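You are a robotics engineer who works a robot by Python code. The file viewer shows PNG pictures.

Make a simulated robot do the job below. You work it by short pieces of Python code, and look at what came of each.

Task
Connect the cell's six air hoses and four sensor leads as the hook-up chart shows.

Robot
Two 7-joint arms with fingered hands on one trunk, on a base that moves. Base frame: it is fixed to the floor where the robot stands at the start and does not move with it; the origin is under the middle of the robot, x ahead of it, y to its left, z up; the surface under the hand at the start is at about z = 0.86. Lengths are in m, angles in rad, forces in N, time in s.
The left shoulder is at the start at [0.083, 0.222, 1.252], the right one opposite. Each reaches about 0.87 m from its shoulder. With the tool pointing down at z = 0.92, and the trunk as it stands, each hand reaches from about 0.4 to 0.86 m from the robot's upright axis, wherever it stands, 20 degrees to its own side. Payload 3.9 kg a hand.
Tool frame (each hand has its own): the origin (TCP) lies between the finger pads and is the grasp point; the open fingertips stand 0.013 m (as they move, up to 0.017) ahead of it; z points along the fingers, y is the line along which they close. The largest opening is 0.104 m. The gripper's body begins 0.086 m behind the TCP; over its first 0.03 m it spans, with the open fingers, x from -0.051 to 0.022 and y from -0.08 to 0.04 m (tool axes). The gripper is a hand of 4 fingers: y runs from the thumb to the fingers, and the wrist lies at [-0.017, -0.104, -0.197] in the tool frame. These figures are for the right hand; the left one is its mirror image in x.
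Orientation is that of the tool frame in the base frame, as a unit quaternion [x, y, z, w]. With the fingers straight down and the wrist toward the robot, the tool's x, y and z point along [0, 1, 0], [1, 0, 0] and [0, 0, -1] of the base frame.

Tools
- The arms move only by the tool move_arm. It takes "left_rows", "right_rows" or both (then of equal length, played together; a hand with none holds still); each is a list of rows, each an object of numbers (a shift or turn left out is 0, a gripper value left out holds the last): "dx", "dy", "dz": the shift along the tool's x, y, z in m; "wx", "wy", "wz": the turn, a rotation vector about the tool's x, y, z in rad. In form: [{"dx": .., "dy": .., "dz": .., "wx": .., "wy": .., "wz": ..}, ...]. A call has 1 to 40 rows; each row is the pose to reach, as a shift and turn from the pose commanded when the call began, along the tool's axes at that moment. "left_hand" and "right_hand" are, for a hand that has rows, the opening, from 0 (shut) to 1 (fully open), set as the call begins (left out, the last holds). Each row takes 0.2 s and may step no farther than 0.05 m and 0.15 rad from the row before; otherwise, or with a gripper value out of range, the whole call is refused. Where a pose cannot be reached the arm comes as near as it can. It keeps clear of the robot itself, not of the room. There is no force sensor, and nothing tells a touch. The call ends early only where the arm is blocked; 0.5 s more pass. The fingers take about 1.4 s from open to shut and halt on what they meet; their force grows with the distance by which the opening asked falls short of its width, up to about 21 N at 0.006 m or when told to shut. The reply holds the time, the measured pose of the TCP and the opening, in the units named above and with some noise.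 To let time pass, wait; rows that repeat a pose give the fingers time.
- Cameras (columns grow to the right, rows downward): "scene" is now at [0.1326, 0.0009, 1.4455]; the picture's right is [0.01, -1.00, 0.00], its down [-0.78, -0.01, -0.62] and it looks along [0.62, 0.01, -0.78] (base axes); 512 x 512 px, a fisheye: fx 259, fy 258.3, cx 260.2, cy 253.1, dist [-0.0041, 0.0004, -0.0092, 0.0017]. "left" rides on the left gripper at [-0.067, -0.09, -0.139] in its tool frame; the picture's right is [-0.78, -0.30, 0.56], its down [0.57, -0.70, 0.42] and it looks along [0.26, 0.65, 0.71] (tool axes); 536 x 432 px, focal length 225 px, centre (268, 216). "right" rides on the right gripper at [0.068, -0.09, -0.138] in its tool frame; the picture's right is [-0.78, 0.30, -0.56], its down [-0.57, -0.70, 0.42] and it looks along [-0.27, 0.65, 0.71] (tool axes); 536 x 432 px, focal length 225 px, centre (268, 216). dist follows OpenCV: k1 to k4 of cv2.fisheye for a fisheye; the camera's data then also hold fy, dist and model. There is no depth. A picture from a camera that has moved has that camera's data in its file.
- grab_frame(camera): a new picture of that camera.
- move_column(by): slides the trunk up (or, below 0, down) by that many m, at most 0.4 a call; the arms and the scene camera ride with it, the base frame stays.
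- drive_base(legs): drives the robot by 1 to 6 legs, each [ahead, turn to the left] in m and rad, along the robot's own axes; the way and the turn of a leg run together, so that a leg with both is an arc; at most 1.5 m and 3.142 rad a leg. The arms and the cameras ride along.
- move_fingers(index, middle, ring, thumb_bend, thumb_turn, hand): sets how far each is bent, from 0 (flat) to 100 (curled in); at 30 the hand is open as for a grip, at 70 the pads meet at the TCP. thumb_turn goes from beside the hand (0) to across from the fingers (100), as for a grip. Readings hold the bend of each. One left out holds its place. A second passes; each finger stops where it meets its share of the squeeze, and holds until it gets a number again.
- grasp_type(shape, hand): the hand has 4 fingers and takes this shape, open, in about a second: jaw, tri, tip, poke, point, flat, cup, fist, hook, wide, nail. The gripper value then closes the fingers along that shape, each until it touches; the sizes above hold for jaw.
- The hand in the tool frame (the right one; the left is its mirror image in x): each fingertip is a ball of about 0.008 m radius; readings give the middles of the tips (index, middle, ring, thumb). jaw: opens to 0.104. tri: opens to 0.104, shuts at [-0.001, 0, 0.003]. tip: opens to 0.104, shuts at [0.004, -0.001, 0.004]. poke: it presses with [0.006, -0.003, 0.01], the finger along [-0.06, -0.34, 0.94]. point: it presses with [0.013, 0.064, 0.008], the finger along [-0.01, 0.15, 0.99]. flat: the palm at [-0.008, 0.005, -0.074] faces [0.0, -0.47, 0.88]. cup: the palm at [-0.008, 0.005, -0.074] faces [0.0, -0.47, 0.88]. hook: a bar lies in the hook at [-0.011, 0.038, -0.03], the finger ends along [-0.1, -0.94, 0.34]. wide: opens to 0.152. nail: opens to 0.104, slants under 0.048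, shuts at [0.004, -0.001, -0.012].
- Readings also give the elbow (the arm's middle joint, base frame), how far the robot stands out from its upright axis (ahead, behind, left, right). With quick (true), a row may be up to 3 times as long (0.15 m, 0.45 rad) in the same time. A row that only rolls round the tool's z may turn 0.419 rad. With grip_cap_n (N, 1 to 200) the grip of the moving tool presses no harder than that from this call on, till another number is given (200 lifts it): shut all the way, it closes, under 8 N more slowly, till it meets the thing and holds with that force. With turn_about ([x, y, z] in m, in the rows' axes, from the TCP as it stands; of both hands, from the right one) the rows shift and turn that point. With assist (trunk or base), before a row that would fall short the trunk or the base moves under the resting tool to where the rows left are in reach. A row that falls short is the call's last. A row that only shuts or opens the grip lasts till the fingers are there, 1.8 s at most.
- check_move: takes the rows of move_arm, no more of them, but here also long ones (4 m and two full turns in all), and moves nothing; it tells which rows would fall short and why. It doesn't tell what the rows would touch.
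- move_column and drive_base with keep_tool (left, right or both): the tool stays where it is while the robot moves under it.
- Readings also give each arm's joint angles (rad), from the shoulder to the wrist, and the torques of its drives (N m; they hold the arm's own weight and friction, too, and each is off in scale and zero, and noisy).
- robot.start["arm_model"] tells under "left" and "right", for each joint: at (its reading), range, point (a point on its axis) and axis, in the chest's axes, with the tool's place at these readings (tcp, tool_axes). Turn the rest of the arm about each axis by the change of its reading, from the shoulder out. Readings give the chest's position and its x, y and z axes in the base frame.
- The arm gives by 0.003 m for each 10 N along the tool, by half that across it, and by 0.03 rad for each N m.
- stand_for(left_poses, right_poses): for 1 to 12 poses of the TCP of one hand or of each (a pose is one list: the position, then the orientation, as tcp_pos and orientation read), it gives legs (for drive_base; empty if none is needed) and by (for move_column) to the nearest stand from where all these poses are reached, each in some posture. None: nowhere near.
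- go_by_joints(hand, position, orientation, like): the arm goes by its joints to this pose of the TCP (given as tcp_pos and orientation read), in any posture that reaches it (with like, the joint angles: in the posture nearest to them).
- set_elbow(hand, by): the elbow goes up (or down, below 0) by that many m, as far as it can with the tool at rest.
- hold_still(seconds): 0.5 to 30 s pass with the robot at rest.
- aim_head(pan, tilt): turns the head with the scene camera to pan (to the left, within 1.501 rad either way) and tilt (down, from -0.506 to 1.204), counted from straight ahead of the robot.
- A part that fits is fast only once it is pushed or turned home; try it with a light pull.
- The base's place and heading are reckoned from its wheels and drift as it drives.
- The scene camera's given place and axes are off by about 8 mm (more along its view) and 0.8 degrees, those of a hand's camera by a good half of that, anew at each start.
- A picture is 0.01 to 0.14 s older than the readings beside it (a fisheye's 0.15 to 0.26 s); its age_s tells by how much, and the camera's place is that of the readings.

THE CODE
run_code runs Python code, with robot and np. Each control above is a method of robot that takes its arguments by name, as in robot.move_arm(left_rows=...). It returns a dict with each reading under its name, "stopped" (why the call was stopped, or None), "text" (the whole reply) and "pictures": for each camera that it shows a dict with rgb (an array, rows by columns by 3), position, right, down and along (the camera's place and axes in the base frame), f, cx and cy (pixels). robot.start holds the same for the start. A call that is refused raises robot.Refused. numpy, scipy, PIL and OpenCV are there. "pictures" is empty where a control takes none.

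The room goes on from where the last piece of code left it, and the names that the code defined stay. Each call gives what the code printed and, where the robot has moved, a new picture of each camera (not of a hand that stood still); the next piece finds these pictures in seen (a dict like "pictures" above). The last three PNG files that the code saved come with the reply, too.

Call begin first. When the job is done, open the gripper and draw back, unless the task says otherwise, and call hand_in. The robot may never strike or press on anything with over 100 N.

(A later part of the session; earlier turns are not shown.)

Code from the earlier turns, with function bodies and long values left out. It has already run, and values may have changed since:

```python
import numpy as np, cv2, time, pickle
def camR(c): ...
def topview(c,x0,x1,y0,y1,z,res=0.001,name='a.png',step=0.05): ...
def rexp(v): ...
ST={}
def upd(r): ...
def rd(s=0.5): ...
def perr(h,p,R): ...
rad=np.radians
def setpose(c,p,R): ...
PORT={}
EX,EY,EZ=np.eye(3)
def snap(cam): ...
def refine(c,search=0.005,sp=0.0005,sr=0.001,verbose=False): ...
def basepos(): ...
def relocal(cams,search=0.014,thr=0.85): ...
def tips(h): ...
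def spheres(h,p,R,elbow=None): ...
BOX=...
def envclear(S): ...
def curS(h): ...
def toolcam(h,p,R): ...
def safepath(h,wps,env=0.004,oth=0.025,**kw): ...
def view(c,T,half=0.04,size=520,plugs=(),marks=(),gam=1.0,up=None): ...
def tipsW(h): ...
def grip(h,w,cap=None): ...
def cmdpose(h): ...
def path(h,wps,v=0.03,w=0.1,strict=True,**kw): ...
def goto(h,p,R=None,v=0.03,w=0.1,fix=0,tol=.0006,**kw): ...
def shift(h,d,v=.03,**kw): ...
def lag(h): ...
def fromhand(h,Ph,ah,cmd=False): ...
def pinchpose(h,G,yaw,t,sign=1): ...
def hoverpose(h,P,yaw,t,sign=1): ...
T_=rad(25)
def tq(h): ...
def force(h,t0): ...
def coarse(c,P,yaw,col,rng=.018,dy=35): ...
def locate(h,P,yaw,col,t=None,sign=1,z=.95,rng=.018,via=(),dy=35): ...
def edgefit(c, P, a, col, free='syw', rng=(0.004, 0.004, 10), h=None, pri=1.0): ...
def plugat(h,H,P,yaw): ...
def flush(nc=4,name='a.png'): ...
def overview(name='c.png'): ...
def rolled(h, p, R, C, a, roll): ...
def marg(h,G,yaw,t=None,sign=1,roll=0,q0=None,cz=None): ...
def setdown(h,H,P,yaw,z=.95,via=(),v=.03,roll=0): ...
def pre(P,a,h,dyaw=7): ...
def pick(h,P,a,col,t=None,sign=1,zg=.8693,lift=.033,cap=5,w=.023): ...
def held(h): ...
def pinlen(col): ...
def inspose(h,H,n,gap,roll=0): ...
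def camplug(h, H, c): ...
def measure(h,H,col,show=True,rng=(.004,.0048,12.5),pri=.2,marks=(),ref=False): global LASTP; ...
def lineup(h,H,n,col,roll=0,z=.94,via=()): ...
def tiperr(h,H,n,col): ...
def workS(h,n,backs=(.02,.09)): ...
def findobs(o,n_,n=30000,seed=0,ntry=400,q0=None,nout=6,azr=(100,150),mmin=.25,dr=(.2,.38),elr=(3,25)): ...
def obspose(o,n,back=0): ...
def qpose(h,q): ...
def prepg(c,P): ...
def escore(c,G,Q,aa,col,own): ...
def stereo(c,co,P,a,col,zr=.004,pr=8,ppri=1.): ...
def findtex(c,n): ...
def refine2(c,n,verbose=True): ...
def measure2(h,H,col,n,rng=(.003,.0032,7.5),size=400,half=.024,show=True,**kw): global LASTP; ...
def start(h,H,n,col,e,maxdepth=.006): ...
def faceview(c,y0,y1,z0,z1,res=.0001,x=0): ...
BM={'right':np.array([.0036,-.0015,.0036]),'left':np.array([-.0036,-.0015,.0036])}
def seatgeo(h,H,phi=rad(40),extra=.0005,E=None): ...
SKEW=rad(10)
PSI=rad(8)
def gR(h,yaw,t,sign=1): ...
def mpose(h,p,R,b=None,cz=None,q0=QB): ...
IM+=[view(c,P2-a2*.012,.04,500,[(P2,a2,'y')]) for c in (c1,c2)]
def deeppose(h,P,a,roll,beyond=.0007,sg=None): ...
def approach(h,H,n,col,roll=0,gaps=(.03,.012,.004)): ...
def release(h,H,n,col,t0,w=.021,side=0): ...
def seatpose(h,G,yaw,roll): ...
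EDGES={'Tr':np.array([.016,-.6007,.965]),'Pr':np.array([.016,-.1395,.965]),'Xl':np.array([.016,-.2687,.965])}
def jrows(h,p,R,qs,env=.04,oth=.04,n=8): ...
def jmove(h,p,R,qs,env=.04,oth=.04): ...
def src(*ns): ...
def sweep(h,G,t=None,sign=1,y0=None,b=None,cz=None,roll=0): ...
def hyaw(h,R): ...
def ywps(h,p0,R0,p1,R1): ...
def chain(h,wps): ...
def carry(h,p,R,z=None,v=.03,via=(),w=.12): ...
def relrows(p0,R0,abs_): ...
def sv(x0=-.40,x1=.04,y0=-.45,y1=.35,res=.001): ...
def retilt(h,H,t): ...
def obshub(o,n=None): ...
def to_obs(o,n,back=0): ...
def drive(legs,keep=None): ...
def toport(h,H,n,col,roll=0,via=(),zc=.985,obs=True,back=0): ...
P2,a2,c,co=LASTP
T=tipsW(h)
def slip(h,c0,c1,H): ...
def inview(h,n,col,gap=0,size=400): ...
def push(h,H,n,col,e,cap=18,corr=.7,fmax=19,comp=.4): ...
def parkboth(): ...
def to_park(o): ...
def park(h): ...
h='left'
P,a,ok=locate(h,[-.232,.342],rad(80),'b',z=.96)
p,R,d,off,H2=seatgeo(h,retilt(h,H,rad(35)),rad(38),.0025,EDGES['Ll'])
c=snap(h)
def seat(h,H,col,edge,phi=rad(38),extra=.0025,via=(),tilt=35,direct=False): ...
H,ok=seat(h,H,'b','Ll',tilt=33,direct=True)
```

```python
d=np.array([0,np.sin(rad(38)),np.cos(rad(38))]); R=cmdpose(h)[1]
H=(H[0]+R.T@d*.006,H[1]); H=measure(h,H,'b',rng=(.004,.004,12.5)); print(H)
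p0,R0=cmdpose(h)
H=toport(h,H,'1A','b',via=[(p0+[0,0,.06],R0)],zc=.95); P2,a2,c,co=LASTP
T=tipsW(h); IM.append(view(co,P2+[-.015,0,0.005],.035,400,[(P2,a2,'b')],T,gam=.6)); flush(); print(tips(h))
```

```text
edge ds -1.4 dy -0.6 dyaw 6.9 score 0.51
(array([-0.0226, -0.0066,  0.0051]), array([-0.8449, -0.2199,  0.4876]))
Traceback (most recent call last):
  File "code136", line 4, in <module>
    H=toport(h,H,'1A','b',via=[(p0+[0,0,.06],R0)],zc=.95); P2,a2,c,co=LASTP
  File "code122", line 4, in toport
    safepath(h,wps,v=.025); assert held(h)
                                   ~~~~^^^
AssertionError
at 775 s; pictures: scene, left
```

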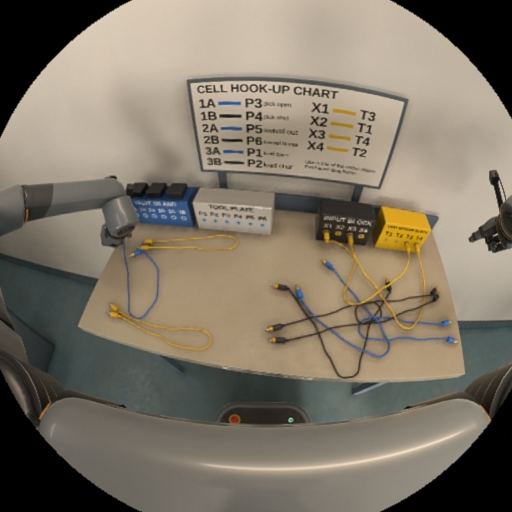

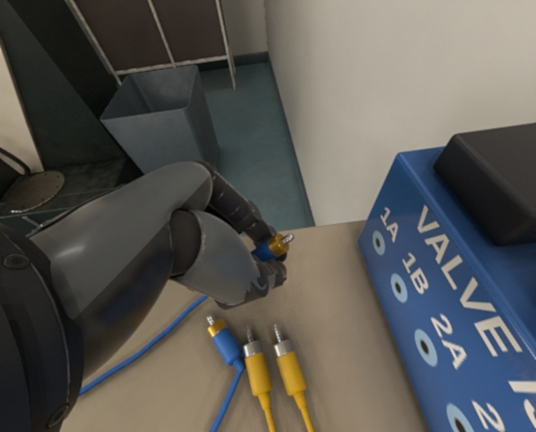

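```python
p,R=pinchpose(h,[-.15,.285,.874],rad(15),T_)
safepath(h,[(cmdpose(h)[0]+[-.03,0,.01],cmdpose(h)[1]),(p+[0,0,.02],R),(p,R)],v=.01); grip(h,.026); shift(h,[0,0,.04],v=.015)
c=snap(h); IM.append(np.array(topview(c,-.24,-.04,.18,.36,.866,.0004,None,.02))); flush()
```

```text
at 780 s; pictures: scene, left, a.png
```

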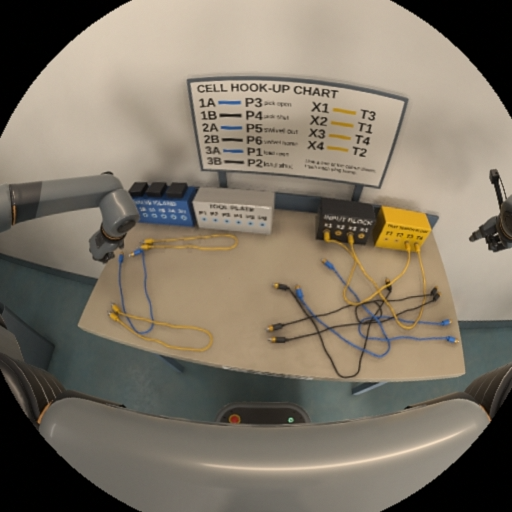

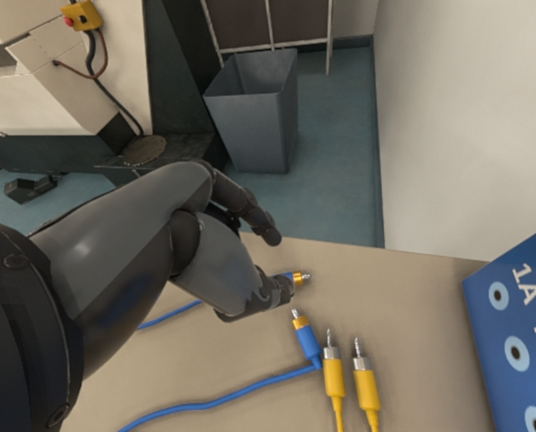

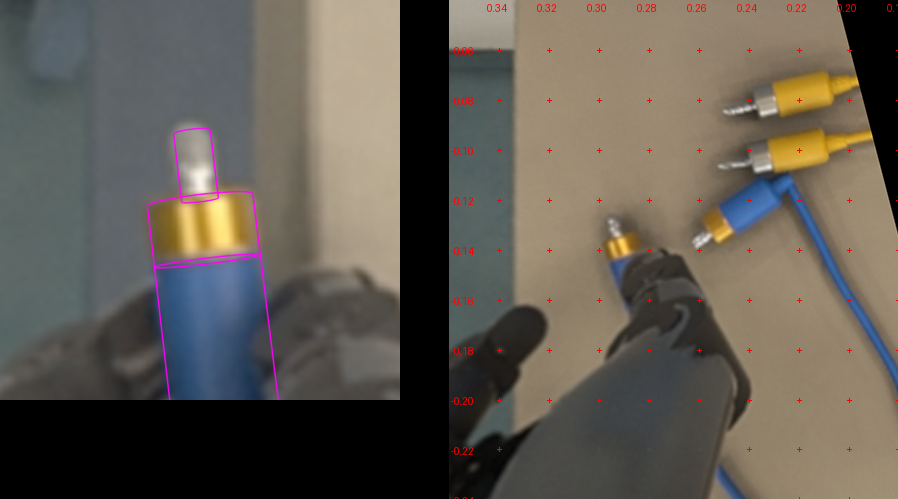

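```python
def tframe(h,H):
    s=1 if h=='right' else -1; n=np.array([np.sin(SKEW+PSI)*s,np.cos(SKEW+PSI),0]); a=H[1]; n=n-a*(n@a); n/=np.linalg.norm(n)
    dn=np.cross(a,n); dn*=np.sign(dn[2]); return n,dn
def mtips(h,k=3):
    T=[np.array(tips(h))]
    for i in range(k-1): upd(robot.move_arm(**{h+'_rows':[{}]})); T.append(np.array(tips(h)))
    return np.mean(T,0)
def depth(h,H,col,show=True,rng=(.004,.0048,12.5),k=2):
    # plug in the hand from the own camera alone: its side place follows from the fingertips
    T=mtips(h,k); c=snap(h); tc=dict(toolcam(h,np.zeros(3),np.eye(3)),rgb=c['rgb'],cam=h)
    n,dn=tframe(h,H); Q=np.array([H[1],np.cross(-dn,H[1]),-dn]); cc=setpose(tc,Q@tc['position'],Q@camR(tc))
    P,a=edgefit(cc,Q@H[0],EX,col,rng=rng,pri=.2); P,a=Q.T@P,Q.T@a
    M=T.mean(0)+n*.0009; G=P+a*((M-P)@a); v=G-tc['position']; v-=a*(v@a); v/=np.linalg.norm(v)
    n2,dn2=tframe(h,(P,a)); k_=((M-G)@n2)/(v@n2); P=P+v*k_; G=G+v*k_
    off=(G-T.mean(0))@dn2; print('depth %.1f  s %.1f tips %.1f w %.1f'%(off*1000,(G-P)@a*1000,np.linalg.norm(T[0]-T[1])*1000,ST[h+'_gripper_width']*1000))
    if show: IM.append(view(cc,Q@P,.026,400,[(Q@P,Q@a,col)],gam=.75))
    return (P,a),off
def seat(h,H,col,edge,phi=rad(38),via=(),tilt=34,direct=False,goal=.0003,cmin=-.0022,wig=3):
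    if tilt: H=retilt(h,H,rad(tilt))
    E=EDGES[edge]; p,R,d,off,H2=seatgeo(h,H,phi,0,E); n=R@tframe(h,H)[0]
    safepath(h,chain(h,list(via)+([] if direct else [(p+[-.07,0,0]+d*.025,R)])+[(p+d*.022,R)])); assert held(h)
    u=max(off,.002)+.005; goto(h,p+d*u,R,v=.006); e=perr(h,p+d*u,R)[0]; bias=.8*e
    u-=.0015; goto(h,p+bias+d*u,R,v=.002); t0=tq(h); c0=snap(h)
    u=max(off-.002,.001); goto(h,p+bias+d*u,R,v=.0015); grip(h,0,cap=2); print('off %.1f'%(off*1000))
    while True:
        pc=p+bias+d*u; C=pc+R@BM[h]; W=[rexp(n*rad(w)) for w in (wig,-wig,0)]
        path(h,[(pc,R)]+[(C+Qw@(pc-C),Qw@R) for Qw in W],v=.001,w=.06)
        e=perr(h,p,R)[0]; rem=-e@d; c=snap(h); s=slip(h,c0,c,H); F=force(h,t0); un=rem+.00025*max(-F@d,0)
        print('  cmd %.1f at %.1f unl %.1f'%(u*1000,rem*1000,un*1000),'lat',((e-d*(e@d))*1000).round(1),'F',F,'slip %.1f %.1f (%.2f)'%(s[0]*1000,s[1]*1000,s[2]),ST[h+'_gripper_width'])
        if un<goal or u<=cmin+1e-5 or np.linalg.norm(F)>15: break
        u=max(u-(.0012 if u>.0005 else .0008),cmin)
    IM.append(view(c,E+[.008,0,0],.03,400,[fromhand(h,*H2)+(col,)],[E]))
    shift(h,d*max(rem-u-.0005,0),v=.002); grip(h,0,cap=6); shift(h,d*.02,v=.006)
    return depth(h,H2,col)
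P,a,ok=locate(h,[-.134,.292],rad(15),'b',z=None); assert ok
H=pick(h,P,a,'b',zg=.8692); print(held(h)); H1,off=depth(h,H,'b'); print(H1); flush()
```

```text
located [-0.1346  0.2914] yaw 19.6 coarse 0.062 fit 0.085 moved 1.3 mm
down [1.1 0.2 1.2] closed 0.0012 up 0.0035 0.0242
edge ds 0.8 dy -1.7 dyaw -5.0 score 0.52
H (array([-0.0169, -0.0075,  0.0163]), array([-0.8306, -0.3739,  0.4127]))
True
edge ds 0.0 dy 0.1 dyaw -0.2 score 0.50
depth 4.1  s -17.0 tips 24.2 w 3.5
(array([-0.0172, -0.0081,  0.0152]), array([-0.8291, -0.3773,  0.4125]))
at 788 s; pictures: scene, left, a.png
```

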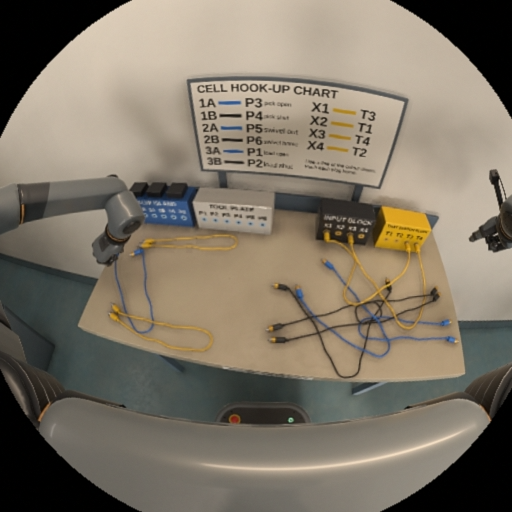

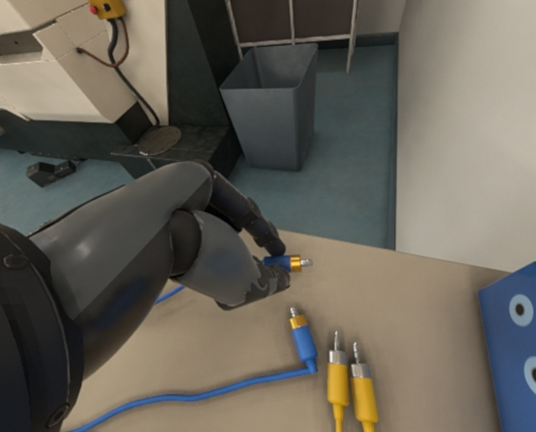

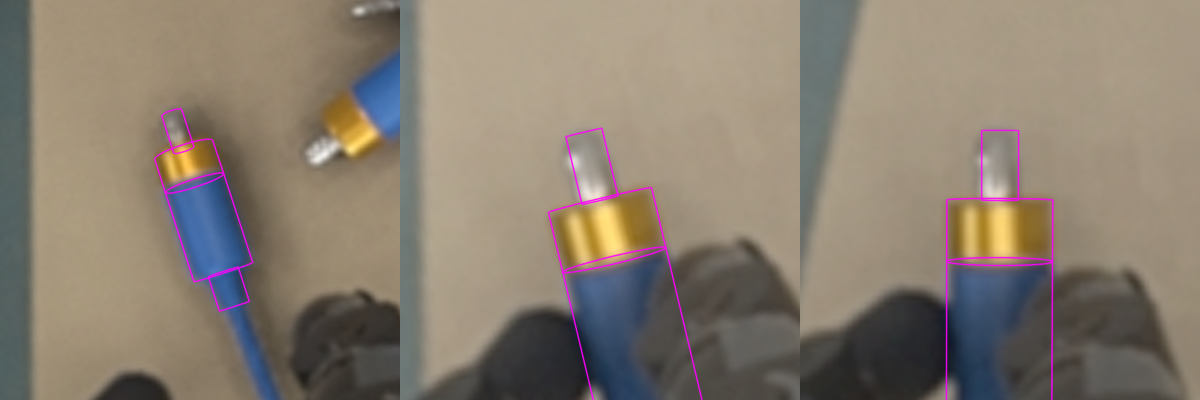

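```python
H,off=seat(h,H1,'b','Ll',direct=True,via=[(cmdpose(h)[0]+[0,0,.015],cmdpose(h)[1])]); print(H); flush()
```

```text
off 4.3
  cmd 2.3 at 4.9 unl 6.2 lat [ 0.5 -0.6  0.5] F [-0.2 -2.2 -4.8] slip -0.9 -0.7 (0.95) 0.0032
  cmd 1.1 at 1.9 unl 3.1 lat [-0.1  1.7 -1.3] F [-0.6 -1.7 -4.6] slip -0.8 -0.4 (0.95) 0.0043
  cmd -0.1 at 2.3 unl 3.3 lat [-0.   1.1 -0.9] F [-0.8 -1.  -4.5] slip -0.7 -0.6 (0.96) 0.0044
  cmd -0.9 at -0.7 unl -0.1 lat [ 0.7  1.7 -1.3] F [-2.5 -0.  -3. ] slip -1.2 -0.3 (0.95) 0.0045
edge ds -0.6 dy -1.4 dyaw 6.7 score 0.51
depth 2.7  s -17.7 tips 26.5 w 4.2
(array([-0.0166, -0.0056,  0.0166]), array([-0.7863, -0.2535,  0.5635]))
at 802 s; pictures: scene, left, a.png
```

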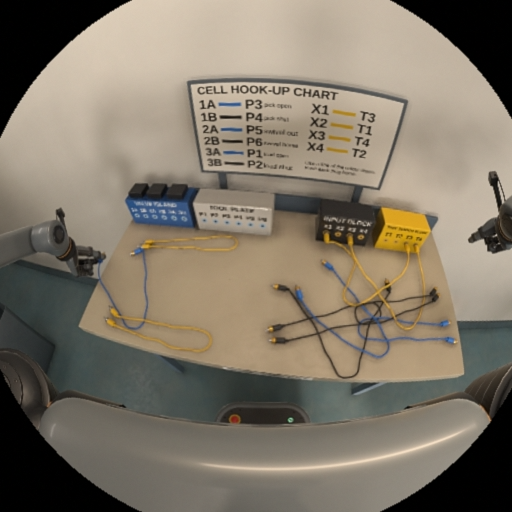

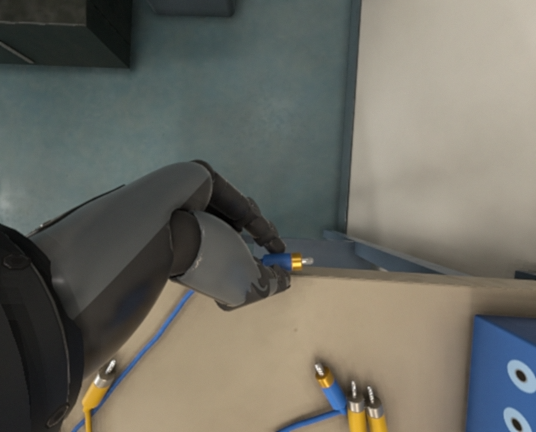

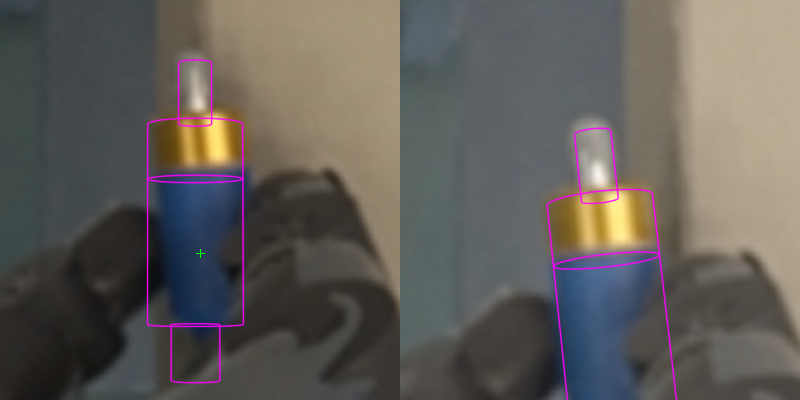

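```python
def seat(h,H,col,edge,phi=rad(38),via=(),tilt=34,direct=False,goal=-.0016,cmin=-.0042,wig=3,cap=8):
    if tilt: H=retilt(h,H,rad(tilt))
    E=EDGES[edge]; p,R,d,off,H2=seatgeo(h,H,phi,0,E); n=R@tframe(h,H)[0]
    safepath(h,chain(h,list(via)+([] if direct else [(p+[-.07,0,0]+d*.025,R)])+[(p+d*.022,R)])); assert held(h)
    u=max(off,.002)+.004; goto(h,p+d*u,R,v=.006); e=perr(h,p+d*u,R)[0]; bias=.8*e
    u-=.0015; goto(h,p+bias+d*u,R,v=.002); t0=tq(h); c0=snap(h)
    u=0.0005; goto(h,p+bias+d*u,R,v=.0015); grip(h,0,cap=2); print('off %.1f'%(off*1000))
    while True:
        pc=p+bias+d*u; C=pc+R@BM[h]; W=[rexp(n*rad(w)) for w in (wig,-wig,0)]
        path(h,[(pc,R)]+[(C+Qw@(pc-C),Qw@R) for Qw in W],v=.001,w=.06)
        e=perr(h,p,R)[0]; rem=-e@d; c=snap(h); s=slip(h,c0,c,H); F=force(h,t0); un=rem+.0003*max(-F@d,0); lat=e-d*(e@d)
        print('  cmd %.1f at %.1f unl %.1f'%(u*1000,rem*1000,un*1000),'lat',(lat*1000).round(1),'F',F,'slip %.1f %.1f (%.2f)'%(s[0]*1000,s[1]*1000,s[2]),ST[h+'_gripper_width'])
        if un<goal or u<=cmin+1e-5 or np.linalg.norm(F)>15 or s[1]>.0022: break
        u=max(u-(.0012 if u>-.0015 else .0008),cmin); bias=bias+.3*lat*[0,1,1]
    IM.append(view(c,E+[.008,0,0],.03,400,[fromhand(h,*H2)+(col,)],[E]))
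    shift(h,d*max(rem-u-.0005,0),v=.002); grip(h,0,cap=cap); shift(h,d*.02,v=.006)
    return depth(h,H2,col)
Hs=H
H,off=seat(h,(H[0],(H[1]+retilt(h,H1,rad(34))[1])/np.linalg.norm(H[1]+retilt(h,H1,rad(34))[1])),'b','Ll',direct=True); print(H); flush()
```

```text
off 3.0
  cmd 0.5 at 1.9 unl 2.4 lat [ 1.2  0.1 -0.1] F [-0.6 -1.6 -1. ] slip -0.4 -0.3 (0.99) 0.0023
  cmd -0.7 at 1.0 unl 1.9 lat [-0.5  0.8 -0.6] F [ 0.  -1.4 -2.7] slip -0.6 -0.3 (0.99) 0.0019
  cmd -1.9 at 0.1 unl 0.8 lat [ 0.5  1.9 -1.4] F [-1.6 -1.4 -1.6] slip -0.7 -0.1 (1.00) 0.0015
  cmd -2.7 at -2.6 unl -2.4 lat [-0.6  0.7 -0.6] F [-2.5 -0.5 -0.3] slip -0.8 -0.7 (1.00) 0.0021
edge ds 0.3 dy -1.0 dyaw 4.7 score 0.48
depth 1.3  s -17.8 tips 25.2 w 3.9
(array([-0.0183, -0.005 ,  0.015 ]), array([-0.796 , -0.2315,  0.5592]))
at 814 s; pictures: scene, left, a.png
```

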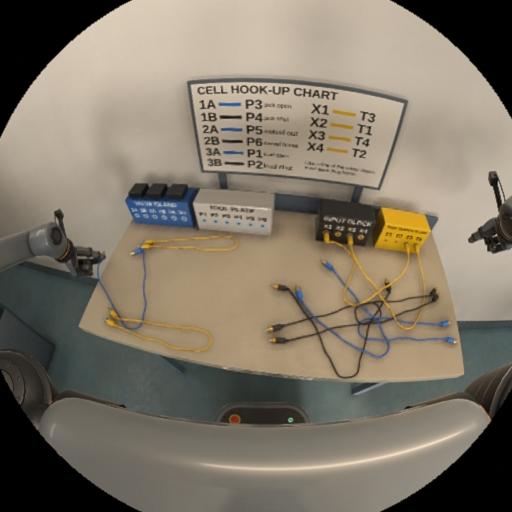

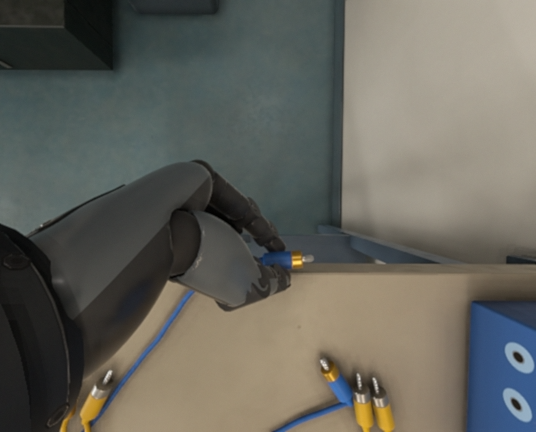

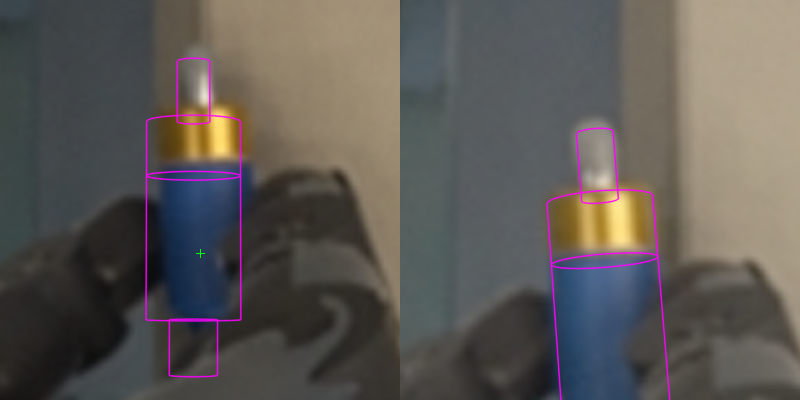

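```python
p0,R0=cmdpose(h)
H=toport(h,H,'1A','b',via=[(p0+[0,0,.06],R0)],zc=.95); P2,a2,c,co=LASTP
T=tipsW(h); IM.append(view(co,P2+[-.015,0,0.005],.035,400,[(P2,a2,'b')],T,gam=.6)); depth(h,H,'b'); flush(); print(tips(h))
```

```text
posture differs [-0.24  1.98 -0.51  2.03  0.89  1.39  0.03] [1.34, 1.979, -2.11, 2.054, 0.742, 1.363, 0.075]
ref 3 None [ 0.4  0.5  0.2  0.4 -0.3 -0.1] | edge ds -0.7 dy 0.8 dyaw -1.1 score 0.59
stereo dz 2.9 dpitch 10.4  scores 0.63 0.66
   tip-port mm [-50.1  -2.    4.8] angles [-5.7 10.2] lag [0.7 0.2 1.5]
(array([-0.0196, -0.0067,  0.0113]), array([-0.8529, -0.3413,  0.395 ])) depth off 0.4 tilt 23
edge ds 0.1 dy 0.1 dyaw -0.3 score 0.58
depth -0.6  s -17.5 tips 24.8 w 4.9
(array([-0.0085,  0.0098,  0.0048]), array([-0.0005, -0.0136,  0.0034]))
at 829 s; pictures: scene, right, left, a.png
```

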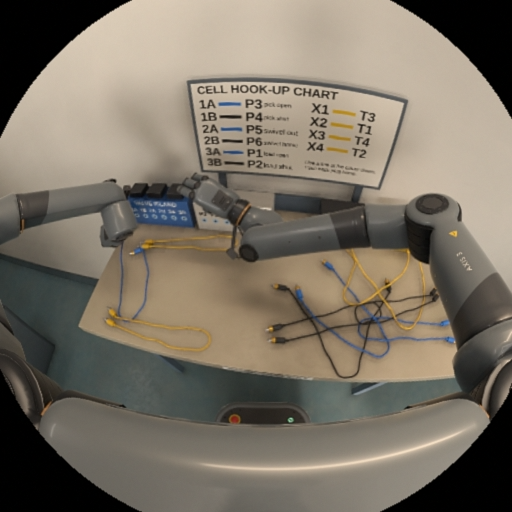

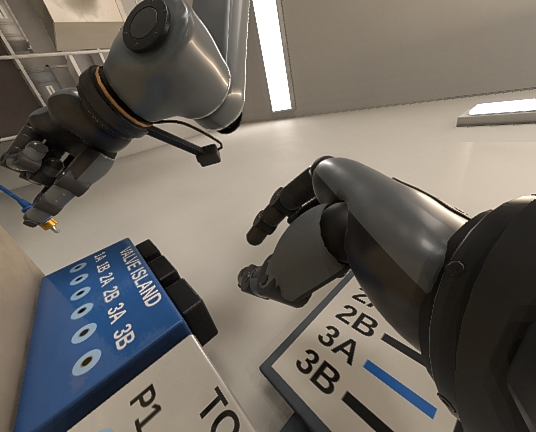

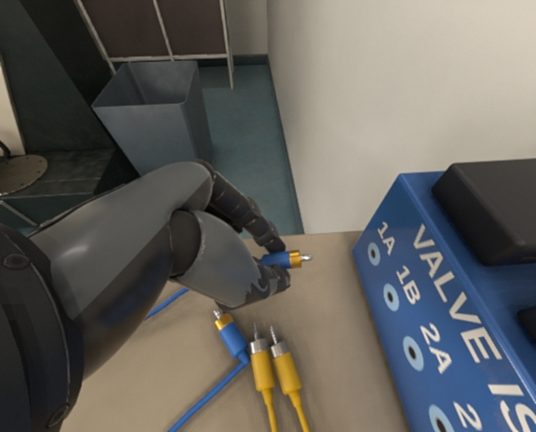

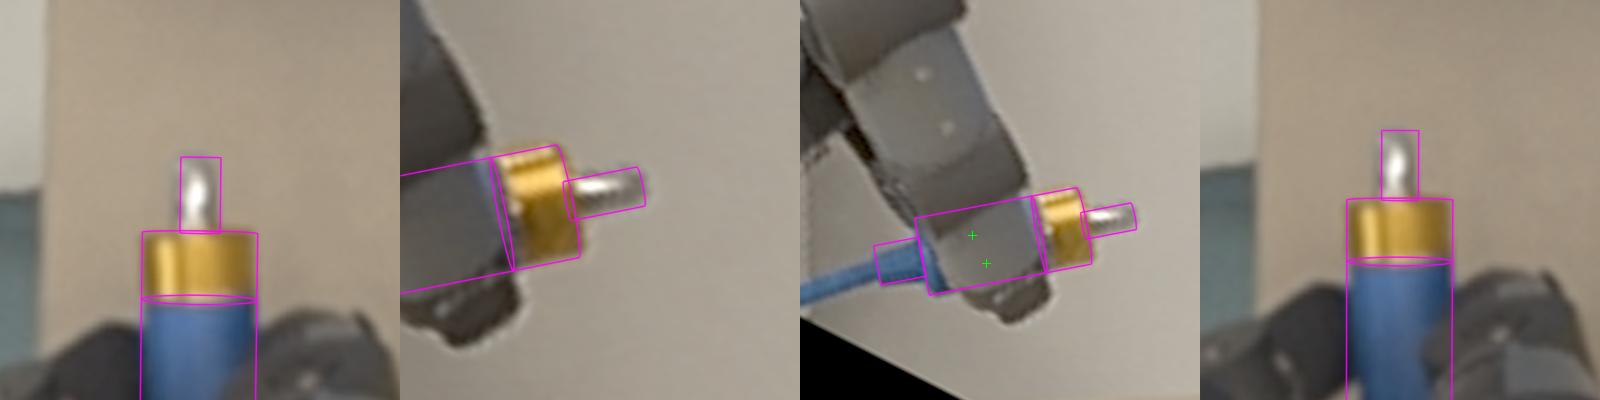

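```python
grip(h,0,cap=13); H,e=approach(h,H,'1A','b'); print(H,ST['left_gripper_width']); flush()
```

```text
ref 1 0.77 [ 0.3  0.4  0.3  0.3 -0.2 -0. ] | edge ds 0.1 dy -1.7 dyaw 7.5 score 0.52
stereo dz 0.2 dpitch 0.4  scores 0.56 0.78
   tip-port mm [-29.9   1.4  -0.2] angles [7.2 0.3] lag [1.1 0.9 1.2]
ref 1 0.73 [ 0.1  0.5  0.3  0.3 -0.1  0. ] | edge ds -0.3 dy 0.1 dyaw -0.0 score 0.53
stereo dz -0.1 dpitch 1.1  scores 0.55 0.87
   tip-port mm [-12.3   0.9   1.3] angles [-0.2  1.2] lag [ 1.9 -0.1 -0.4]
ref 1 0.64 [-0.2  0.5  0.3  0.3  0.1  0.1] | edge ds -0.4 dy 0.2 dyaw -0.2 score 0.51
stereo dz 0.0 dpitch 0.4  scores 0.54 0.66
   tip-port mm [-3.8  0.1 -0.8] angles [0.4 1. ] lag [0.1 0.9 0.9]
(array([-0.0203, -0.0063,  0.0114]), array([-0.8944, -0.2238,  0.3873])) 0.0043
at 834 s; pictures: scene, left, a.png
```

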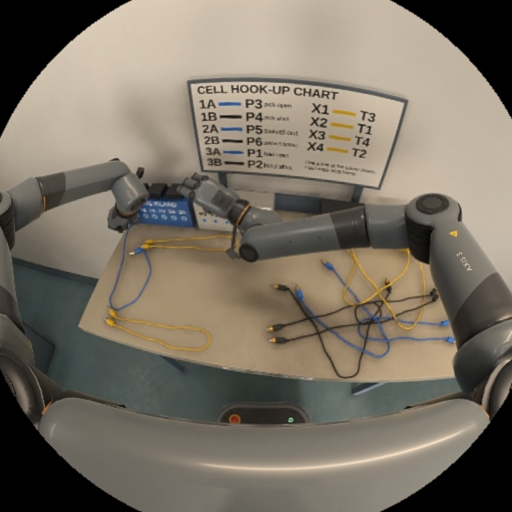

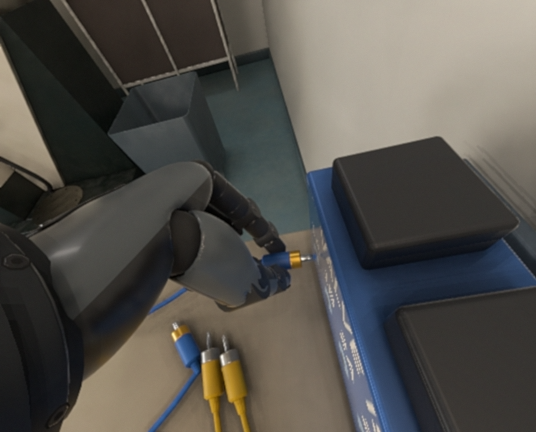

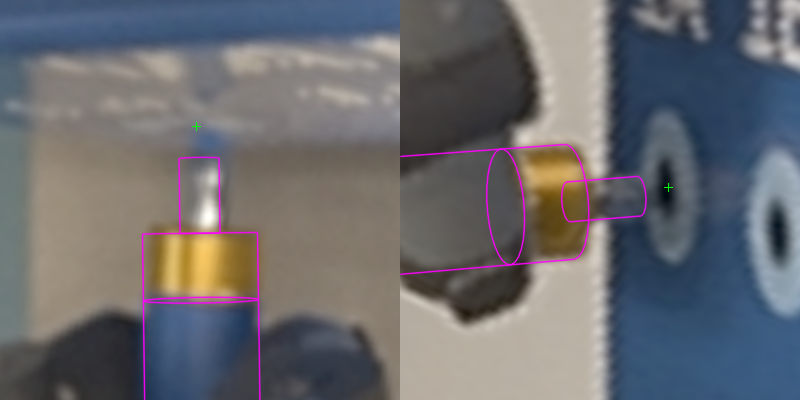

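```python
g,t0=push(h,H,'1A','b',e,corr=.8); flush()
```

```text
gap 10.5 slip -0.1 0.5 (0.98) lag [2.9 0.  0.1] F [ 1.7 -0.6  0.7]
 gap 8.8 slip 1.1 -0.0 (0.97) lag [ 3.  -3.3  0.1] F [ 4.1 -0.9  0.3]
 gap 7.5 slip 1.8 -0.3 (0.99) lag [ 3.9 -2.   0.8] F [ 6.6 -1.9 -0.7]
blocked at the mouth
no refs None
at 837 s; pictures: scene, left, a.png
```

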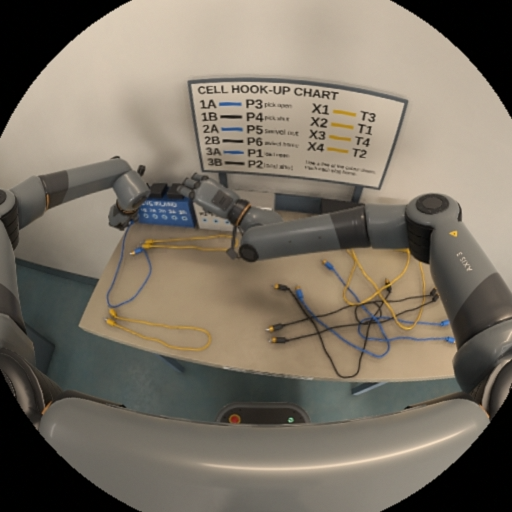

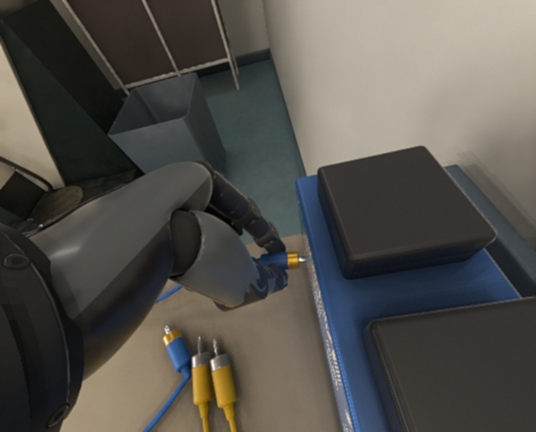

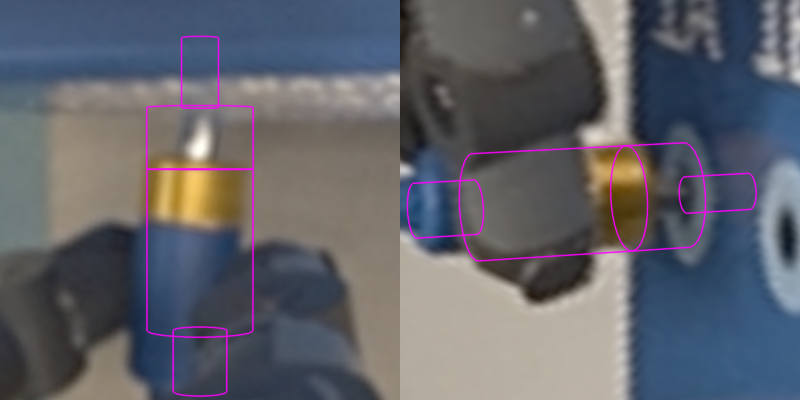

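```python
def more(h,H,n,col,t0,steps,show=True):
    for d in steps:
        shift(h,np.array(d)/1000,v=.0015); print(d,'lag',lag(h),'F',force(h,t0),tips(h)[1])
        if show: inview(h,n,col)
more(h,H,'1A','b',t0,[(1.5,-1.5,0),(2.5,-.5,0)]); flush()
```

```text
(1.5, -1.5, 0) lag [ 4.8 -1.7  0.8] F [ 7.2 -2.6  0.1] [ 0.0015 -0.0134  0.0029]
no refs None
(2.5, -0.5, 0) lag [ 6.5 -2.7  0.2] F [10.1 -3.1  1.1] [ 0.0015 -0.0134  0.0029]
no refs None
at 839 s; pictures: scene, a.png
```

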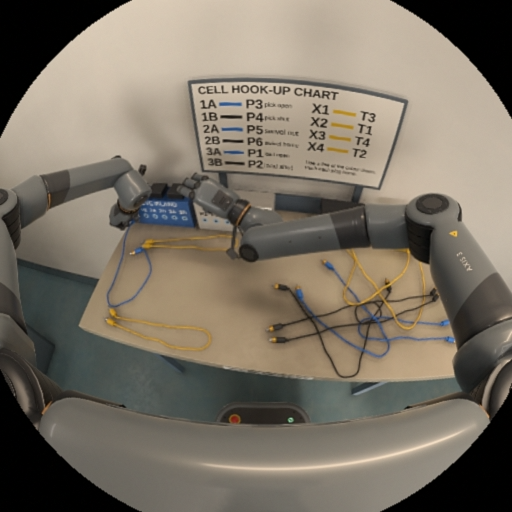

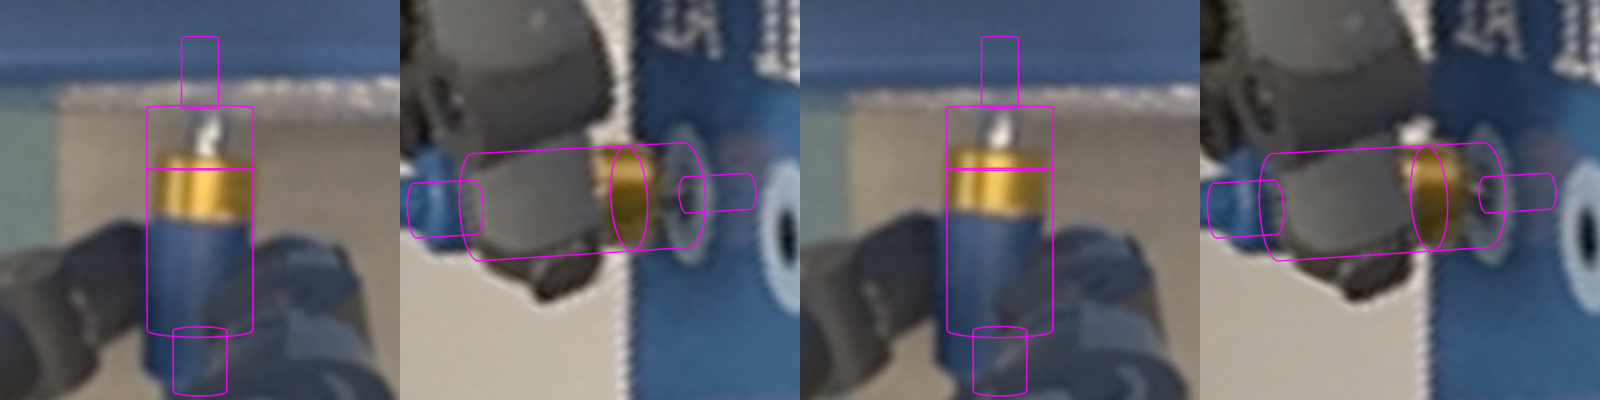

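```python
more(h,H,'1A','b',t0,[(2.5,-.7,0),(2.5,-.3,0)]); flush()
```

```text
(2.5, -0.7, 0) lag [ 5.6 -3.2  0.5] F [ 9.9 -2.8 -0.3] [ 0.0005 -0.0116  0.0035]
no refs None
(2.5, -0.3, 0) lag [ 8.2 -3.2  0.7] F [12.2 -0.9  0.3] [-0.0004 -0.0129  0.0029]
no refs None
at 841 s; pictures: scene, left, a.png
```

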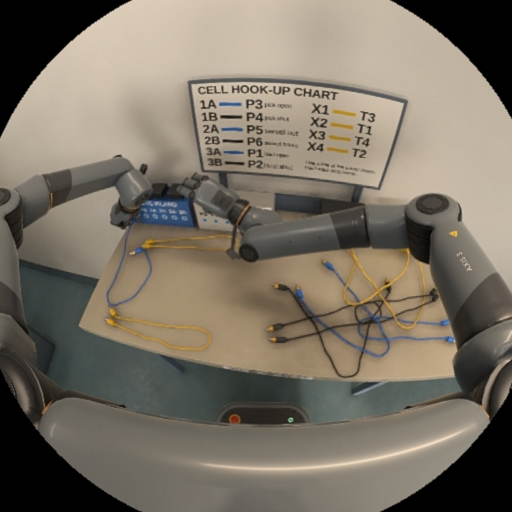

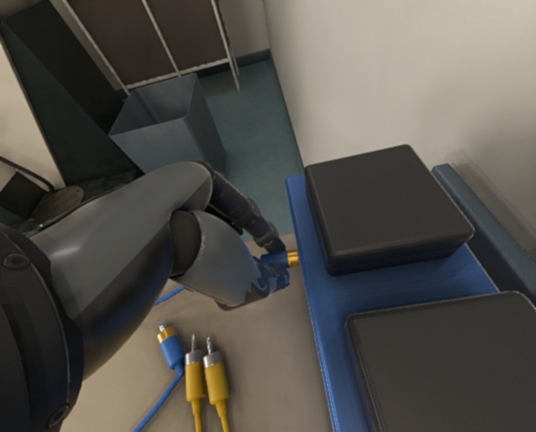

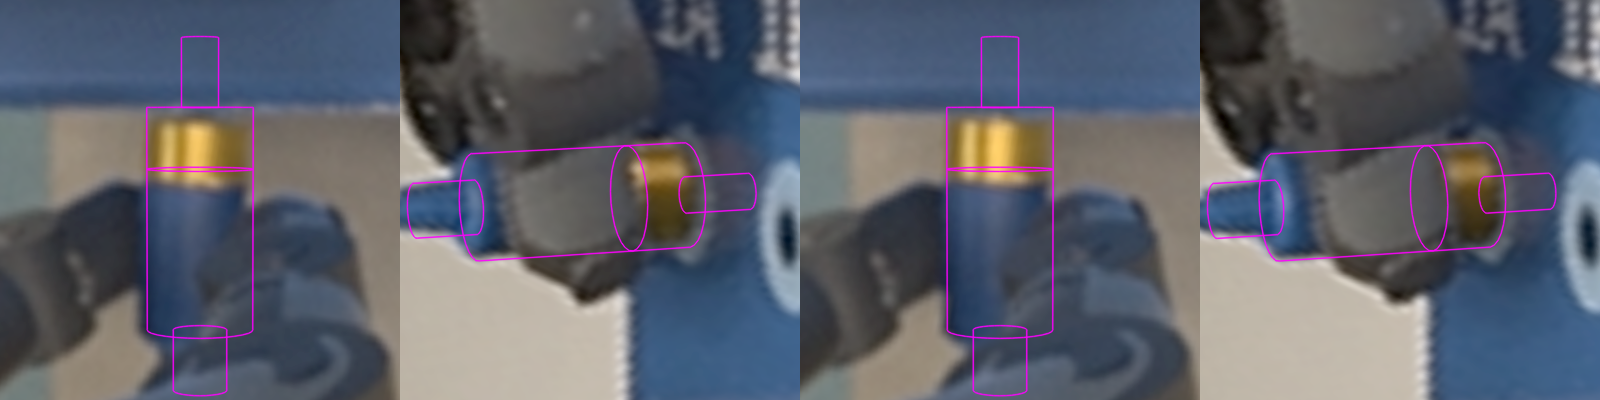

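```python
more(h,H,'1A','b',t0,[(2.5,0,0),(2.5,0,0)]); flush(); print(envclear(curS(h)).round(3))
```

```text
(2.5, 0, 0) lag [10.3 -3.2  0.6] F [15.2 -1.1  0.7] [-0.0004 -0.0129  0.0029]
no refs None
(2.5, 0, 0) lag [ 7.4 -1.8  0.1] F [14.8 -2.1 -1.9] [ 0.0047 -0.0111  0.0016]
no refs None
[ 0.005 -0.002  0.015  0.025  0.031  0.07   0.05   0.033 -0.001  0.001  0.011  0.033  0.029  0.049  0.071  0.054  0.14   0.203  0.268  0.303  0.336]
at 842 s; pictures: scene, left, a.png
```

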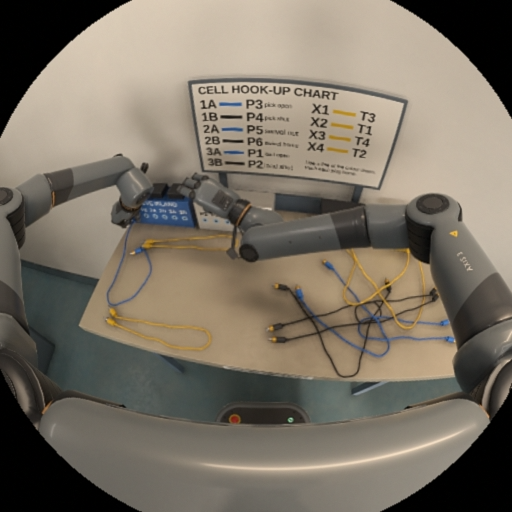

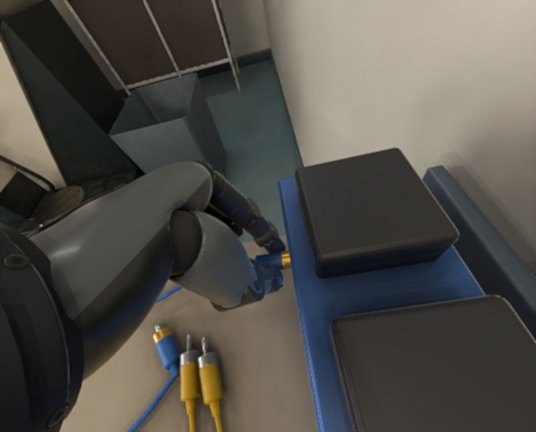

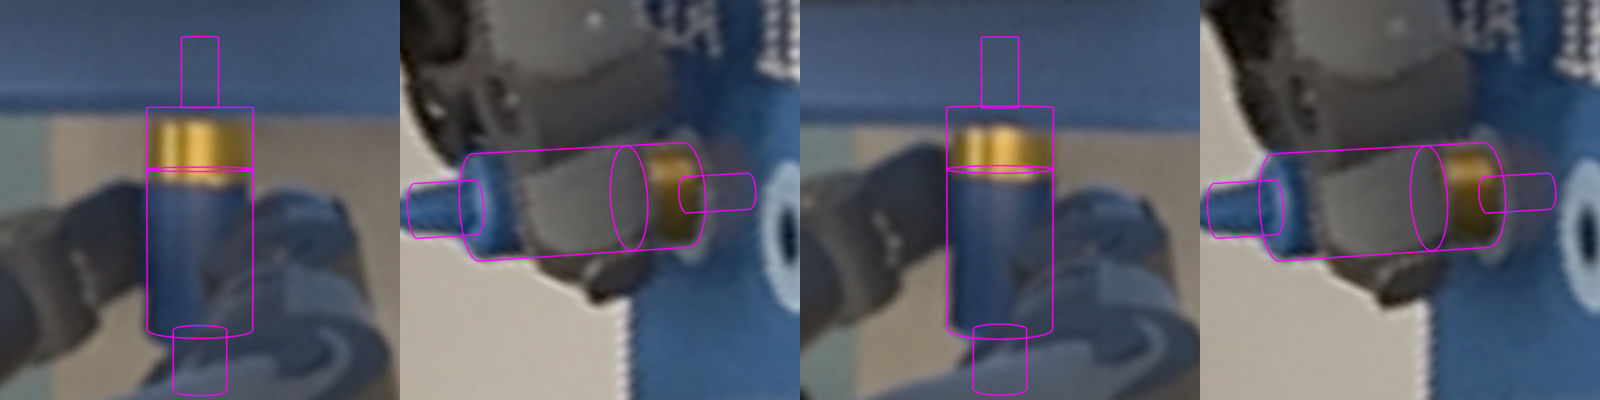

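```python
shift(h,[-.003,.001,0],v=.002); release(h,H,'1A','b',t0,w=.021); c,co=inview(h,'1A','b')
IM.append(view(co,PORT['1A']-[.005,0,0],.016,400,gam=.7)); flush()
```

```text
pull F [-5.  -2.   1.5] from [ 2.1 -2.  -0.2] moved -2.5
edge ds -1.1 dy -1.5 dyaw 4.8 score 0.39
1A collar gap mm 1.2
at 849 s; pictures: scene, left, a.png
```

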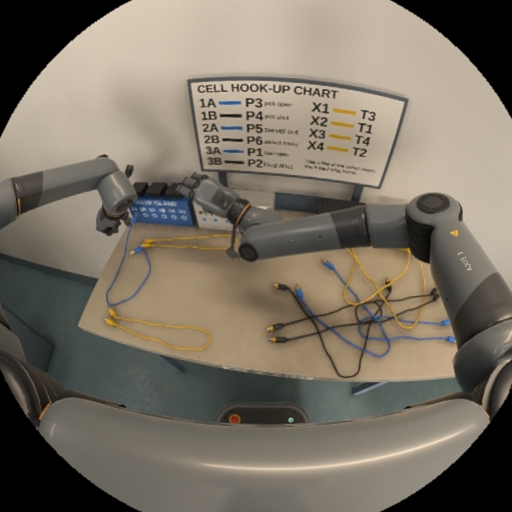

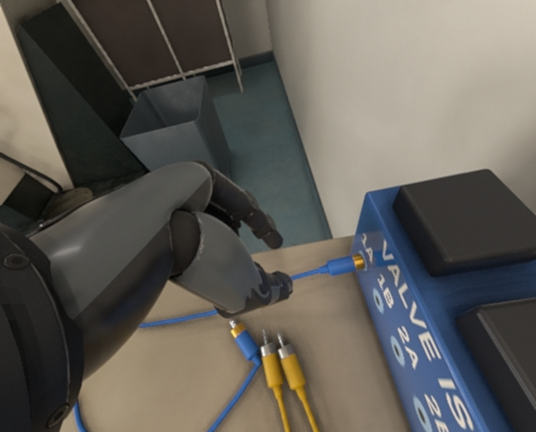

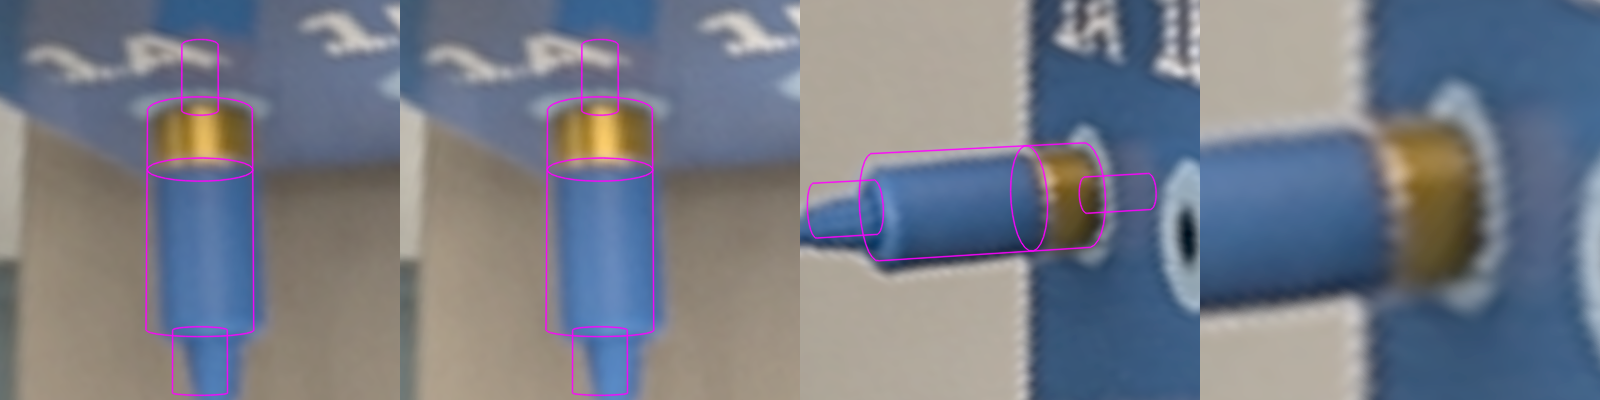

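```python
def idealH(h,s,tilt=35,dep=0):
    sg=1 if h=='right' else -1; a=np.array([.94*sg,-.27,0]); a=a/np.linalg.norm(a)*np.cos(rad(tilt))+EZ*np.sin(rad(tilt))
    n,dn=tframe(h,(None,a)); G=np.array([.004*sg,-.0015,.0036])+dn*dep
    return G-a*s,a
Hr=idealH(h,-.0385); p,R=inspose(h,Hr,'1A',.001); p=p+[0,-.001,-.002]
grip(h,.026); safepath(h,[(p+[-.006,0,.03],R),(p+[0,0,.012],R)],v=.015); goto(h,p,R,v=.004,fix=1); grip(h,0,cap=18); print(tips(h),lag(h))
t0=tq(h); inview(h,'1A','b')
more(h,Hr,'1A','b',t0,[(4,0,0),(4,0,0)],False); more(h,Hr,'1A','b',t0,[(4,-1,0)]);  flush()
```

```text
(array([-0.0069,  0.0051,  0.0047]), array([ 0.0018, -0.0081,  0.0029])) [ 0.3  0.4 -0.3]
(4, 0, 0) lag [ 3.7  0.3 -0.3] F [ 5.4 -1.7  0. ] [ 0.004  -0.003   0.0003]
(4, 0, 0) lag [ 6.5 -1.3  1.7] F [ 9.6 -0.9  0.8] [ 0.004  -0.002   0.0009]
(4, -1, 0) lag [ 9.5 -2.8  2.7] F [14.8 -2.9 -0.7] [ 0.0055 -0.0017  0.0003]
at 858 s; pictures: scene, left, a.png
```

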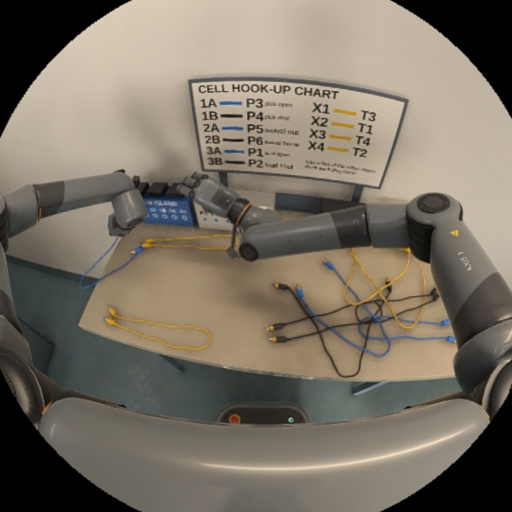

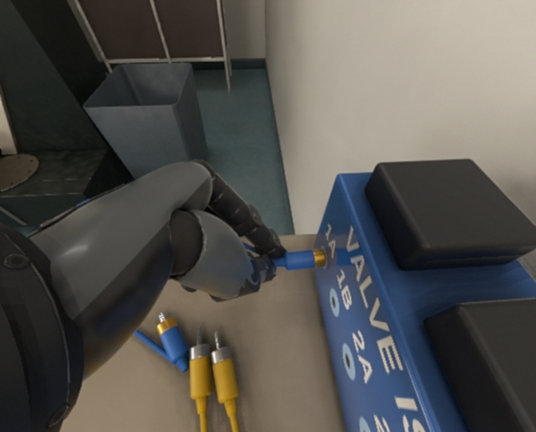

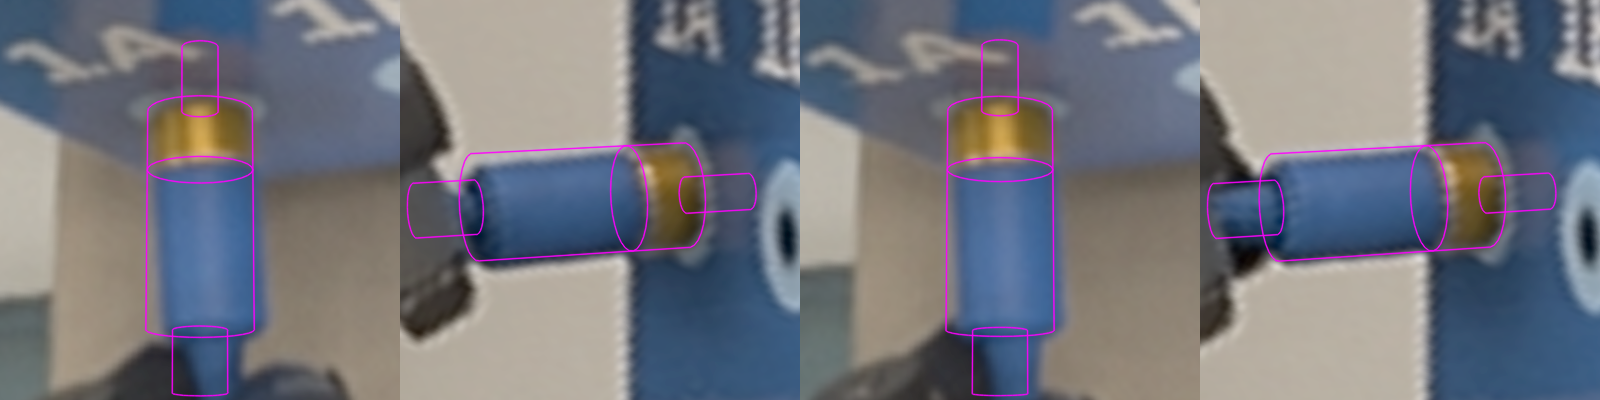

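```python
more(h,Hr,'1A','b',t0,[(4,0,0),(4,0,0)]); shift(h,[-.02,0.002,-.002],v=.005); print(force(h,t0)); grip(h,.026); shift(h,[-.004,0,.03],v=.01); inview(h,'1A','b'); flush(); overview()
```

```text
(4, 0, 0) lag [12.  -5.6  2.2] F [20.7 -3.5  0.1] [ 0.0055 -0.0017  0.0003]
(4, 0, 0) lag [15.7 -5.7  2.4] F [26.9 -3.5 -0.9] [ 0.0055 -0.0017  0.0003]
[-1.  -1.9 -1. ]
at 865 s; pictures: scene, left, a.png, c.png
```

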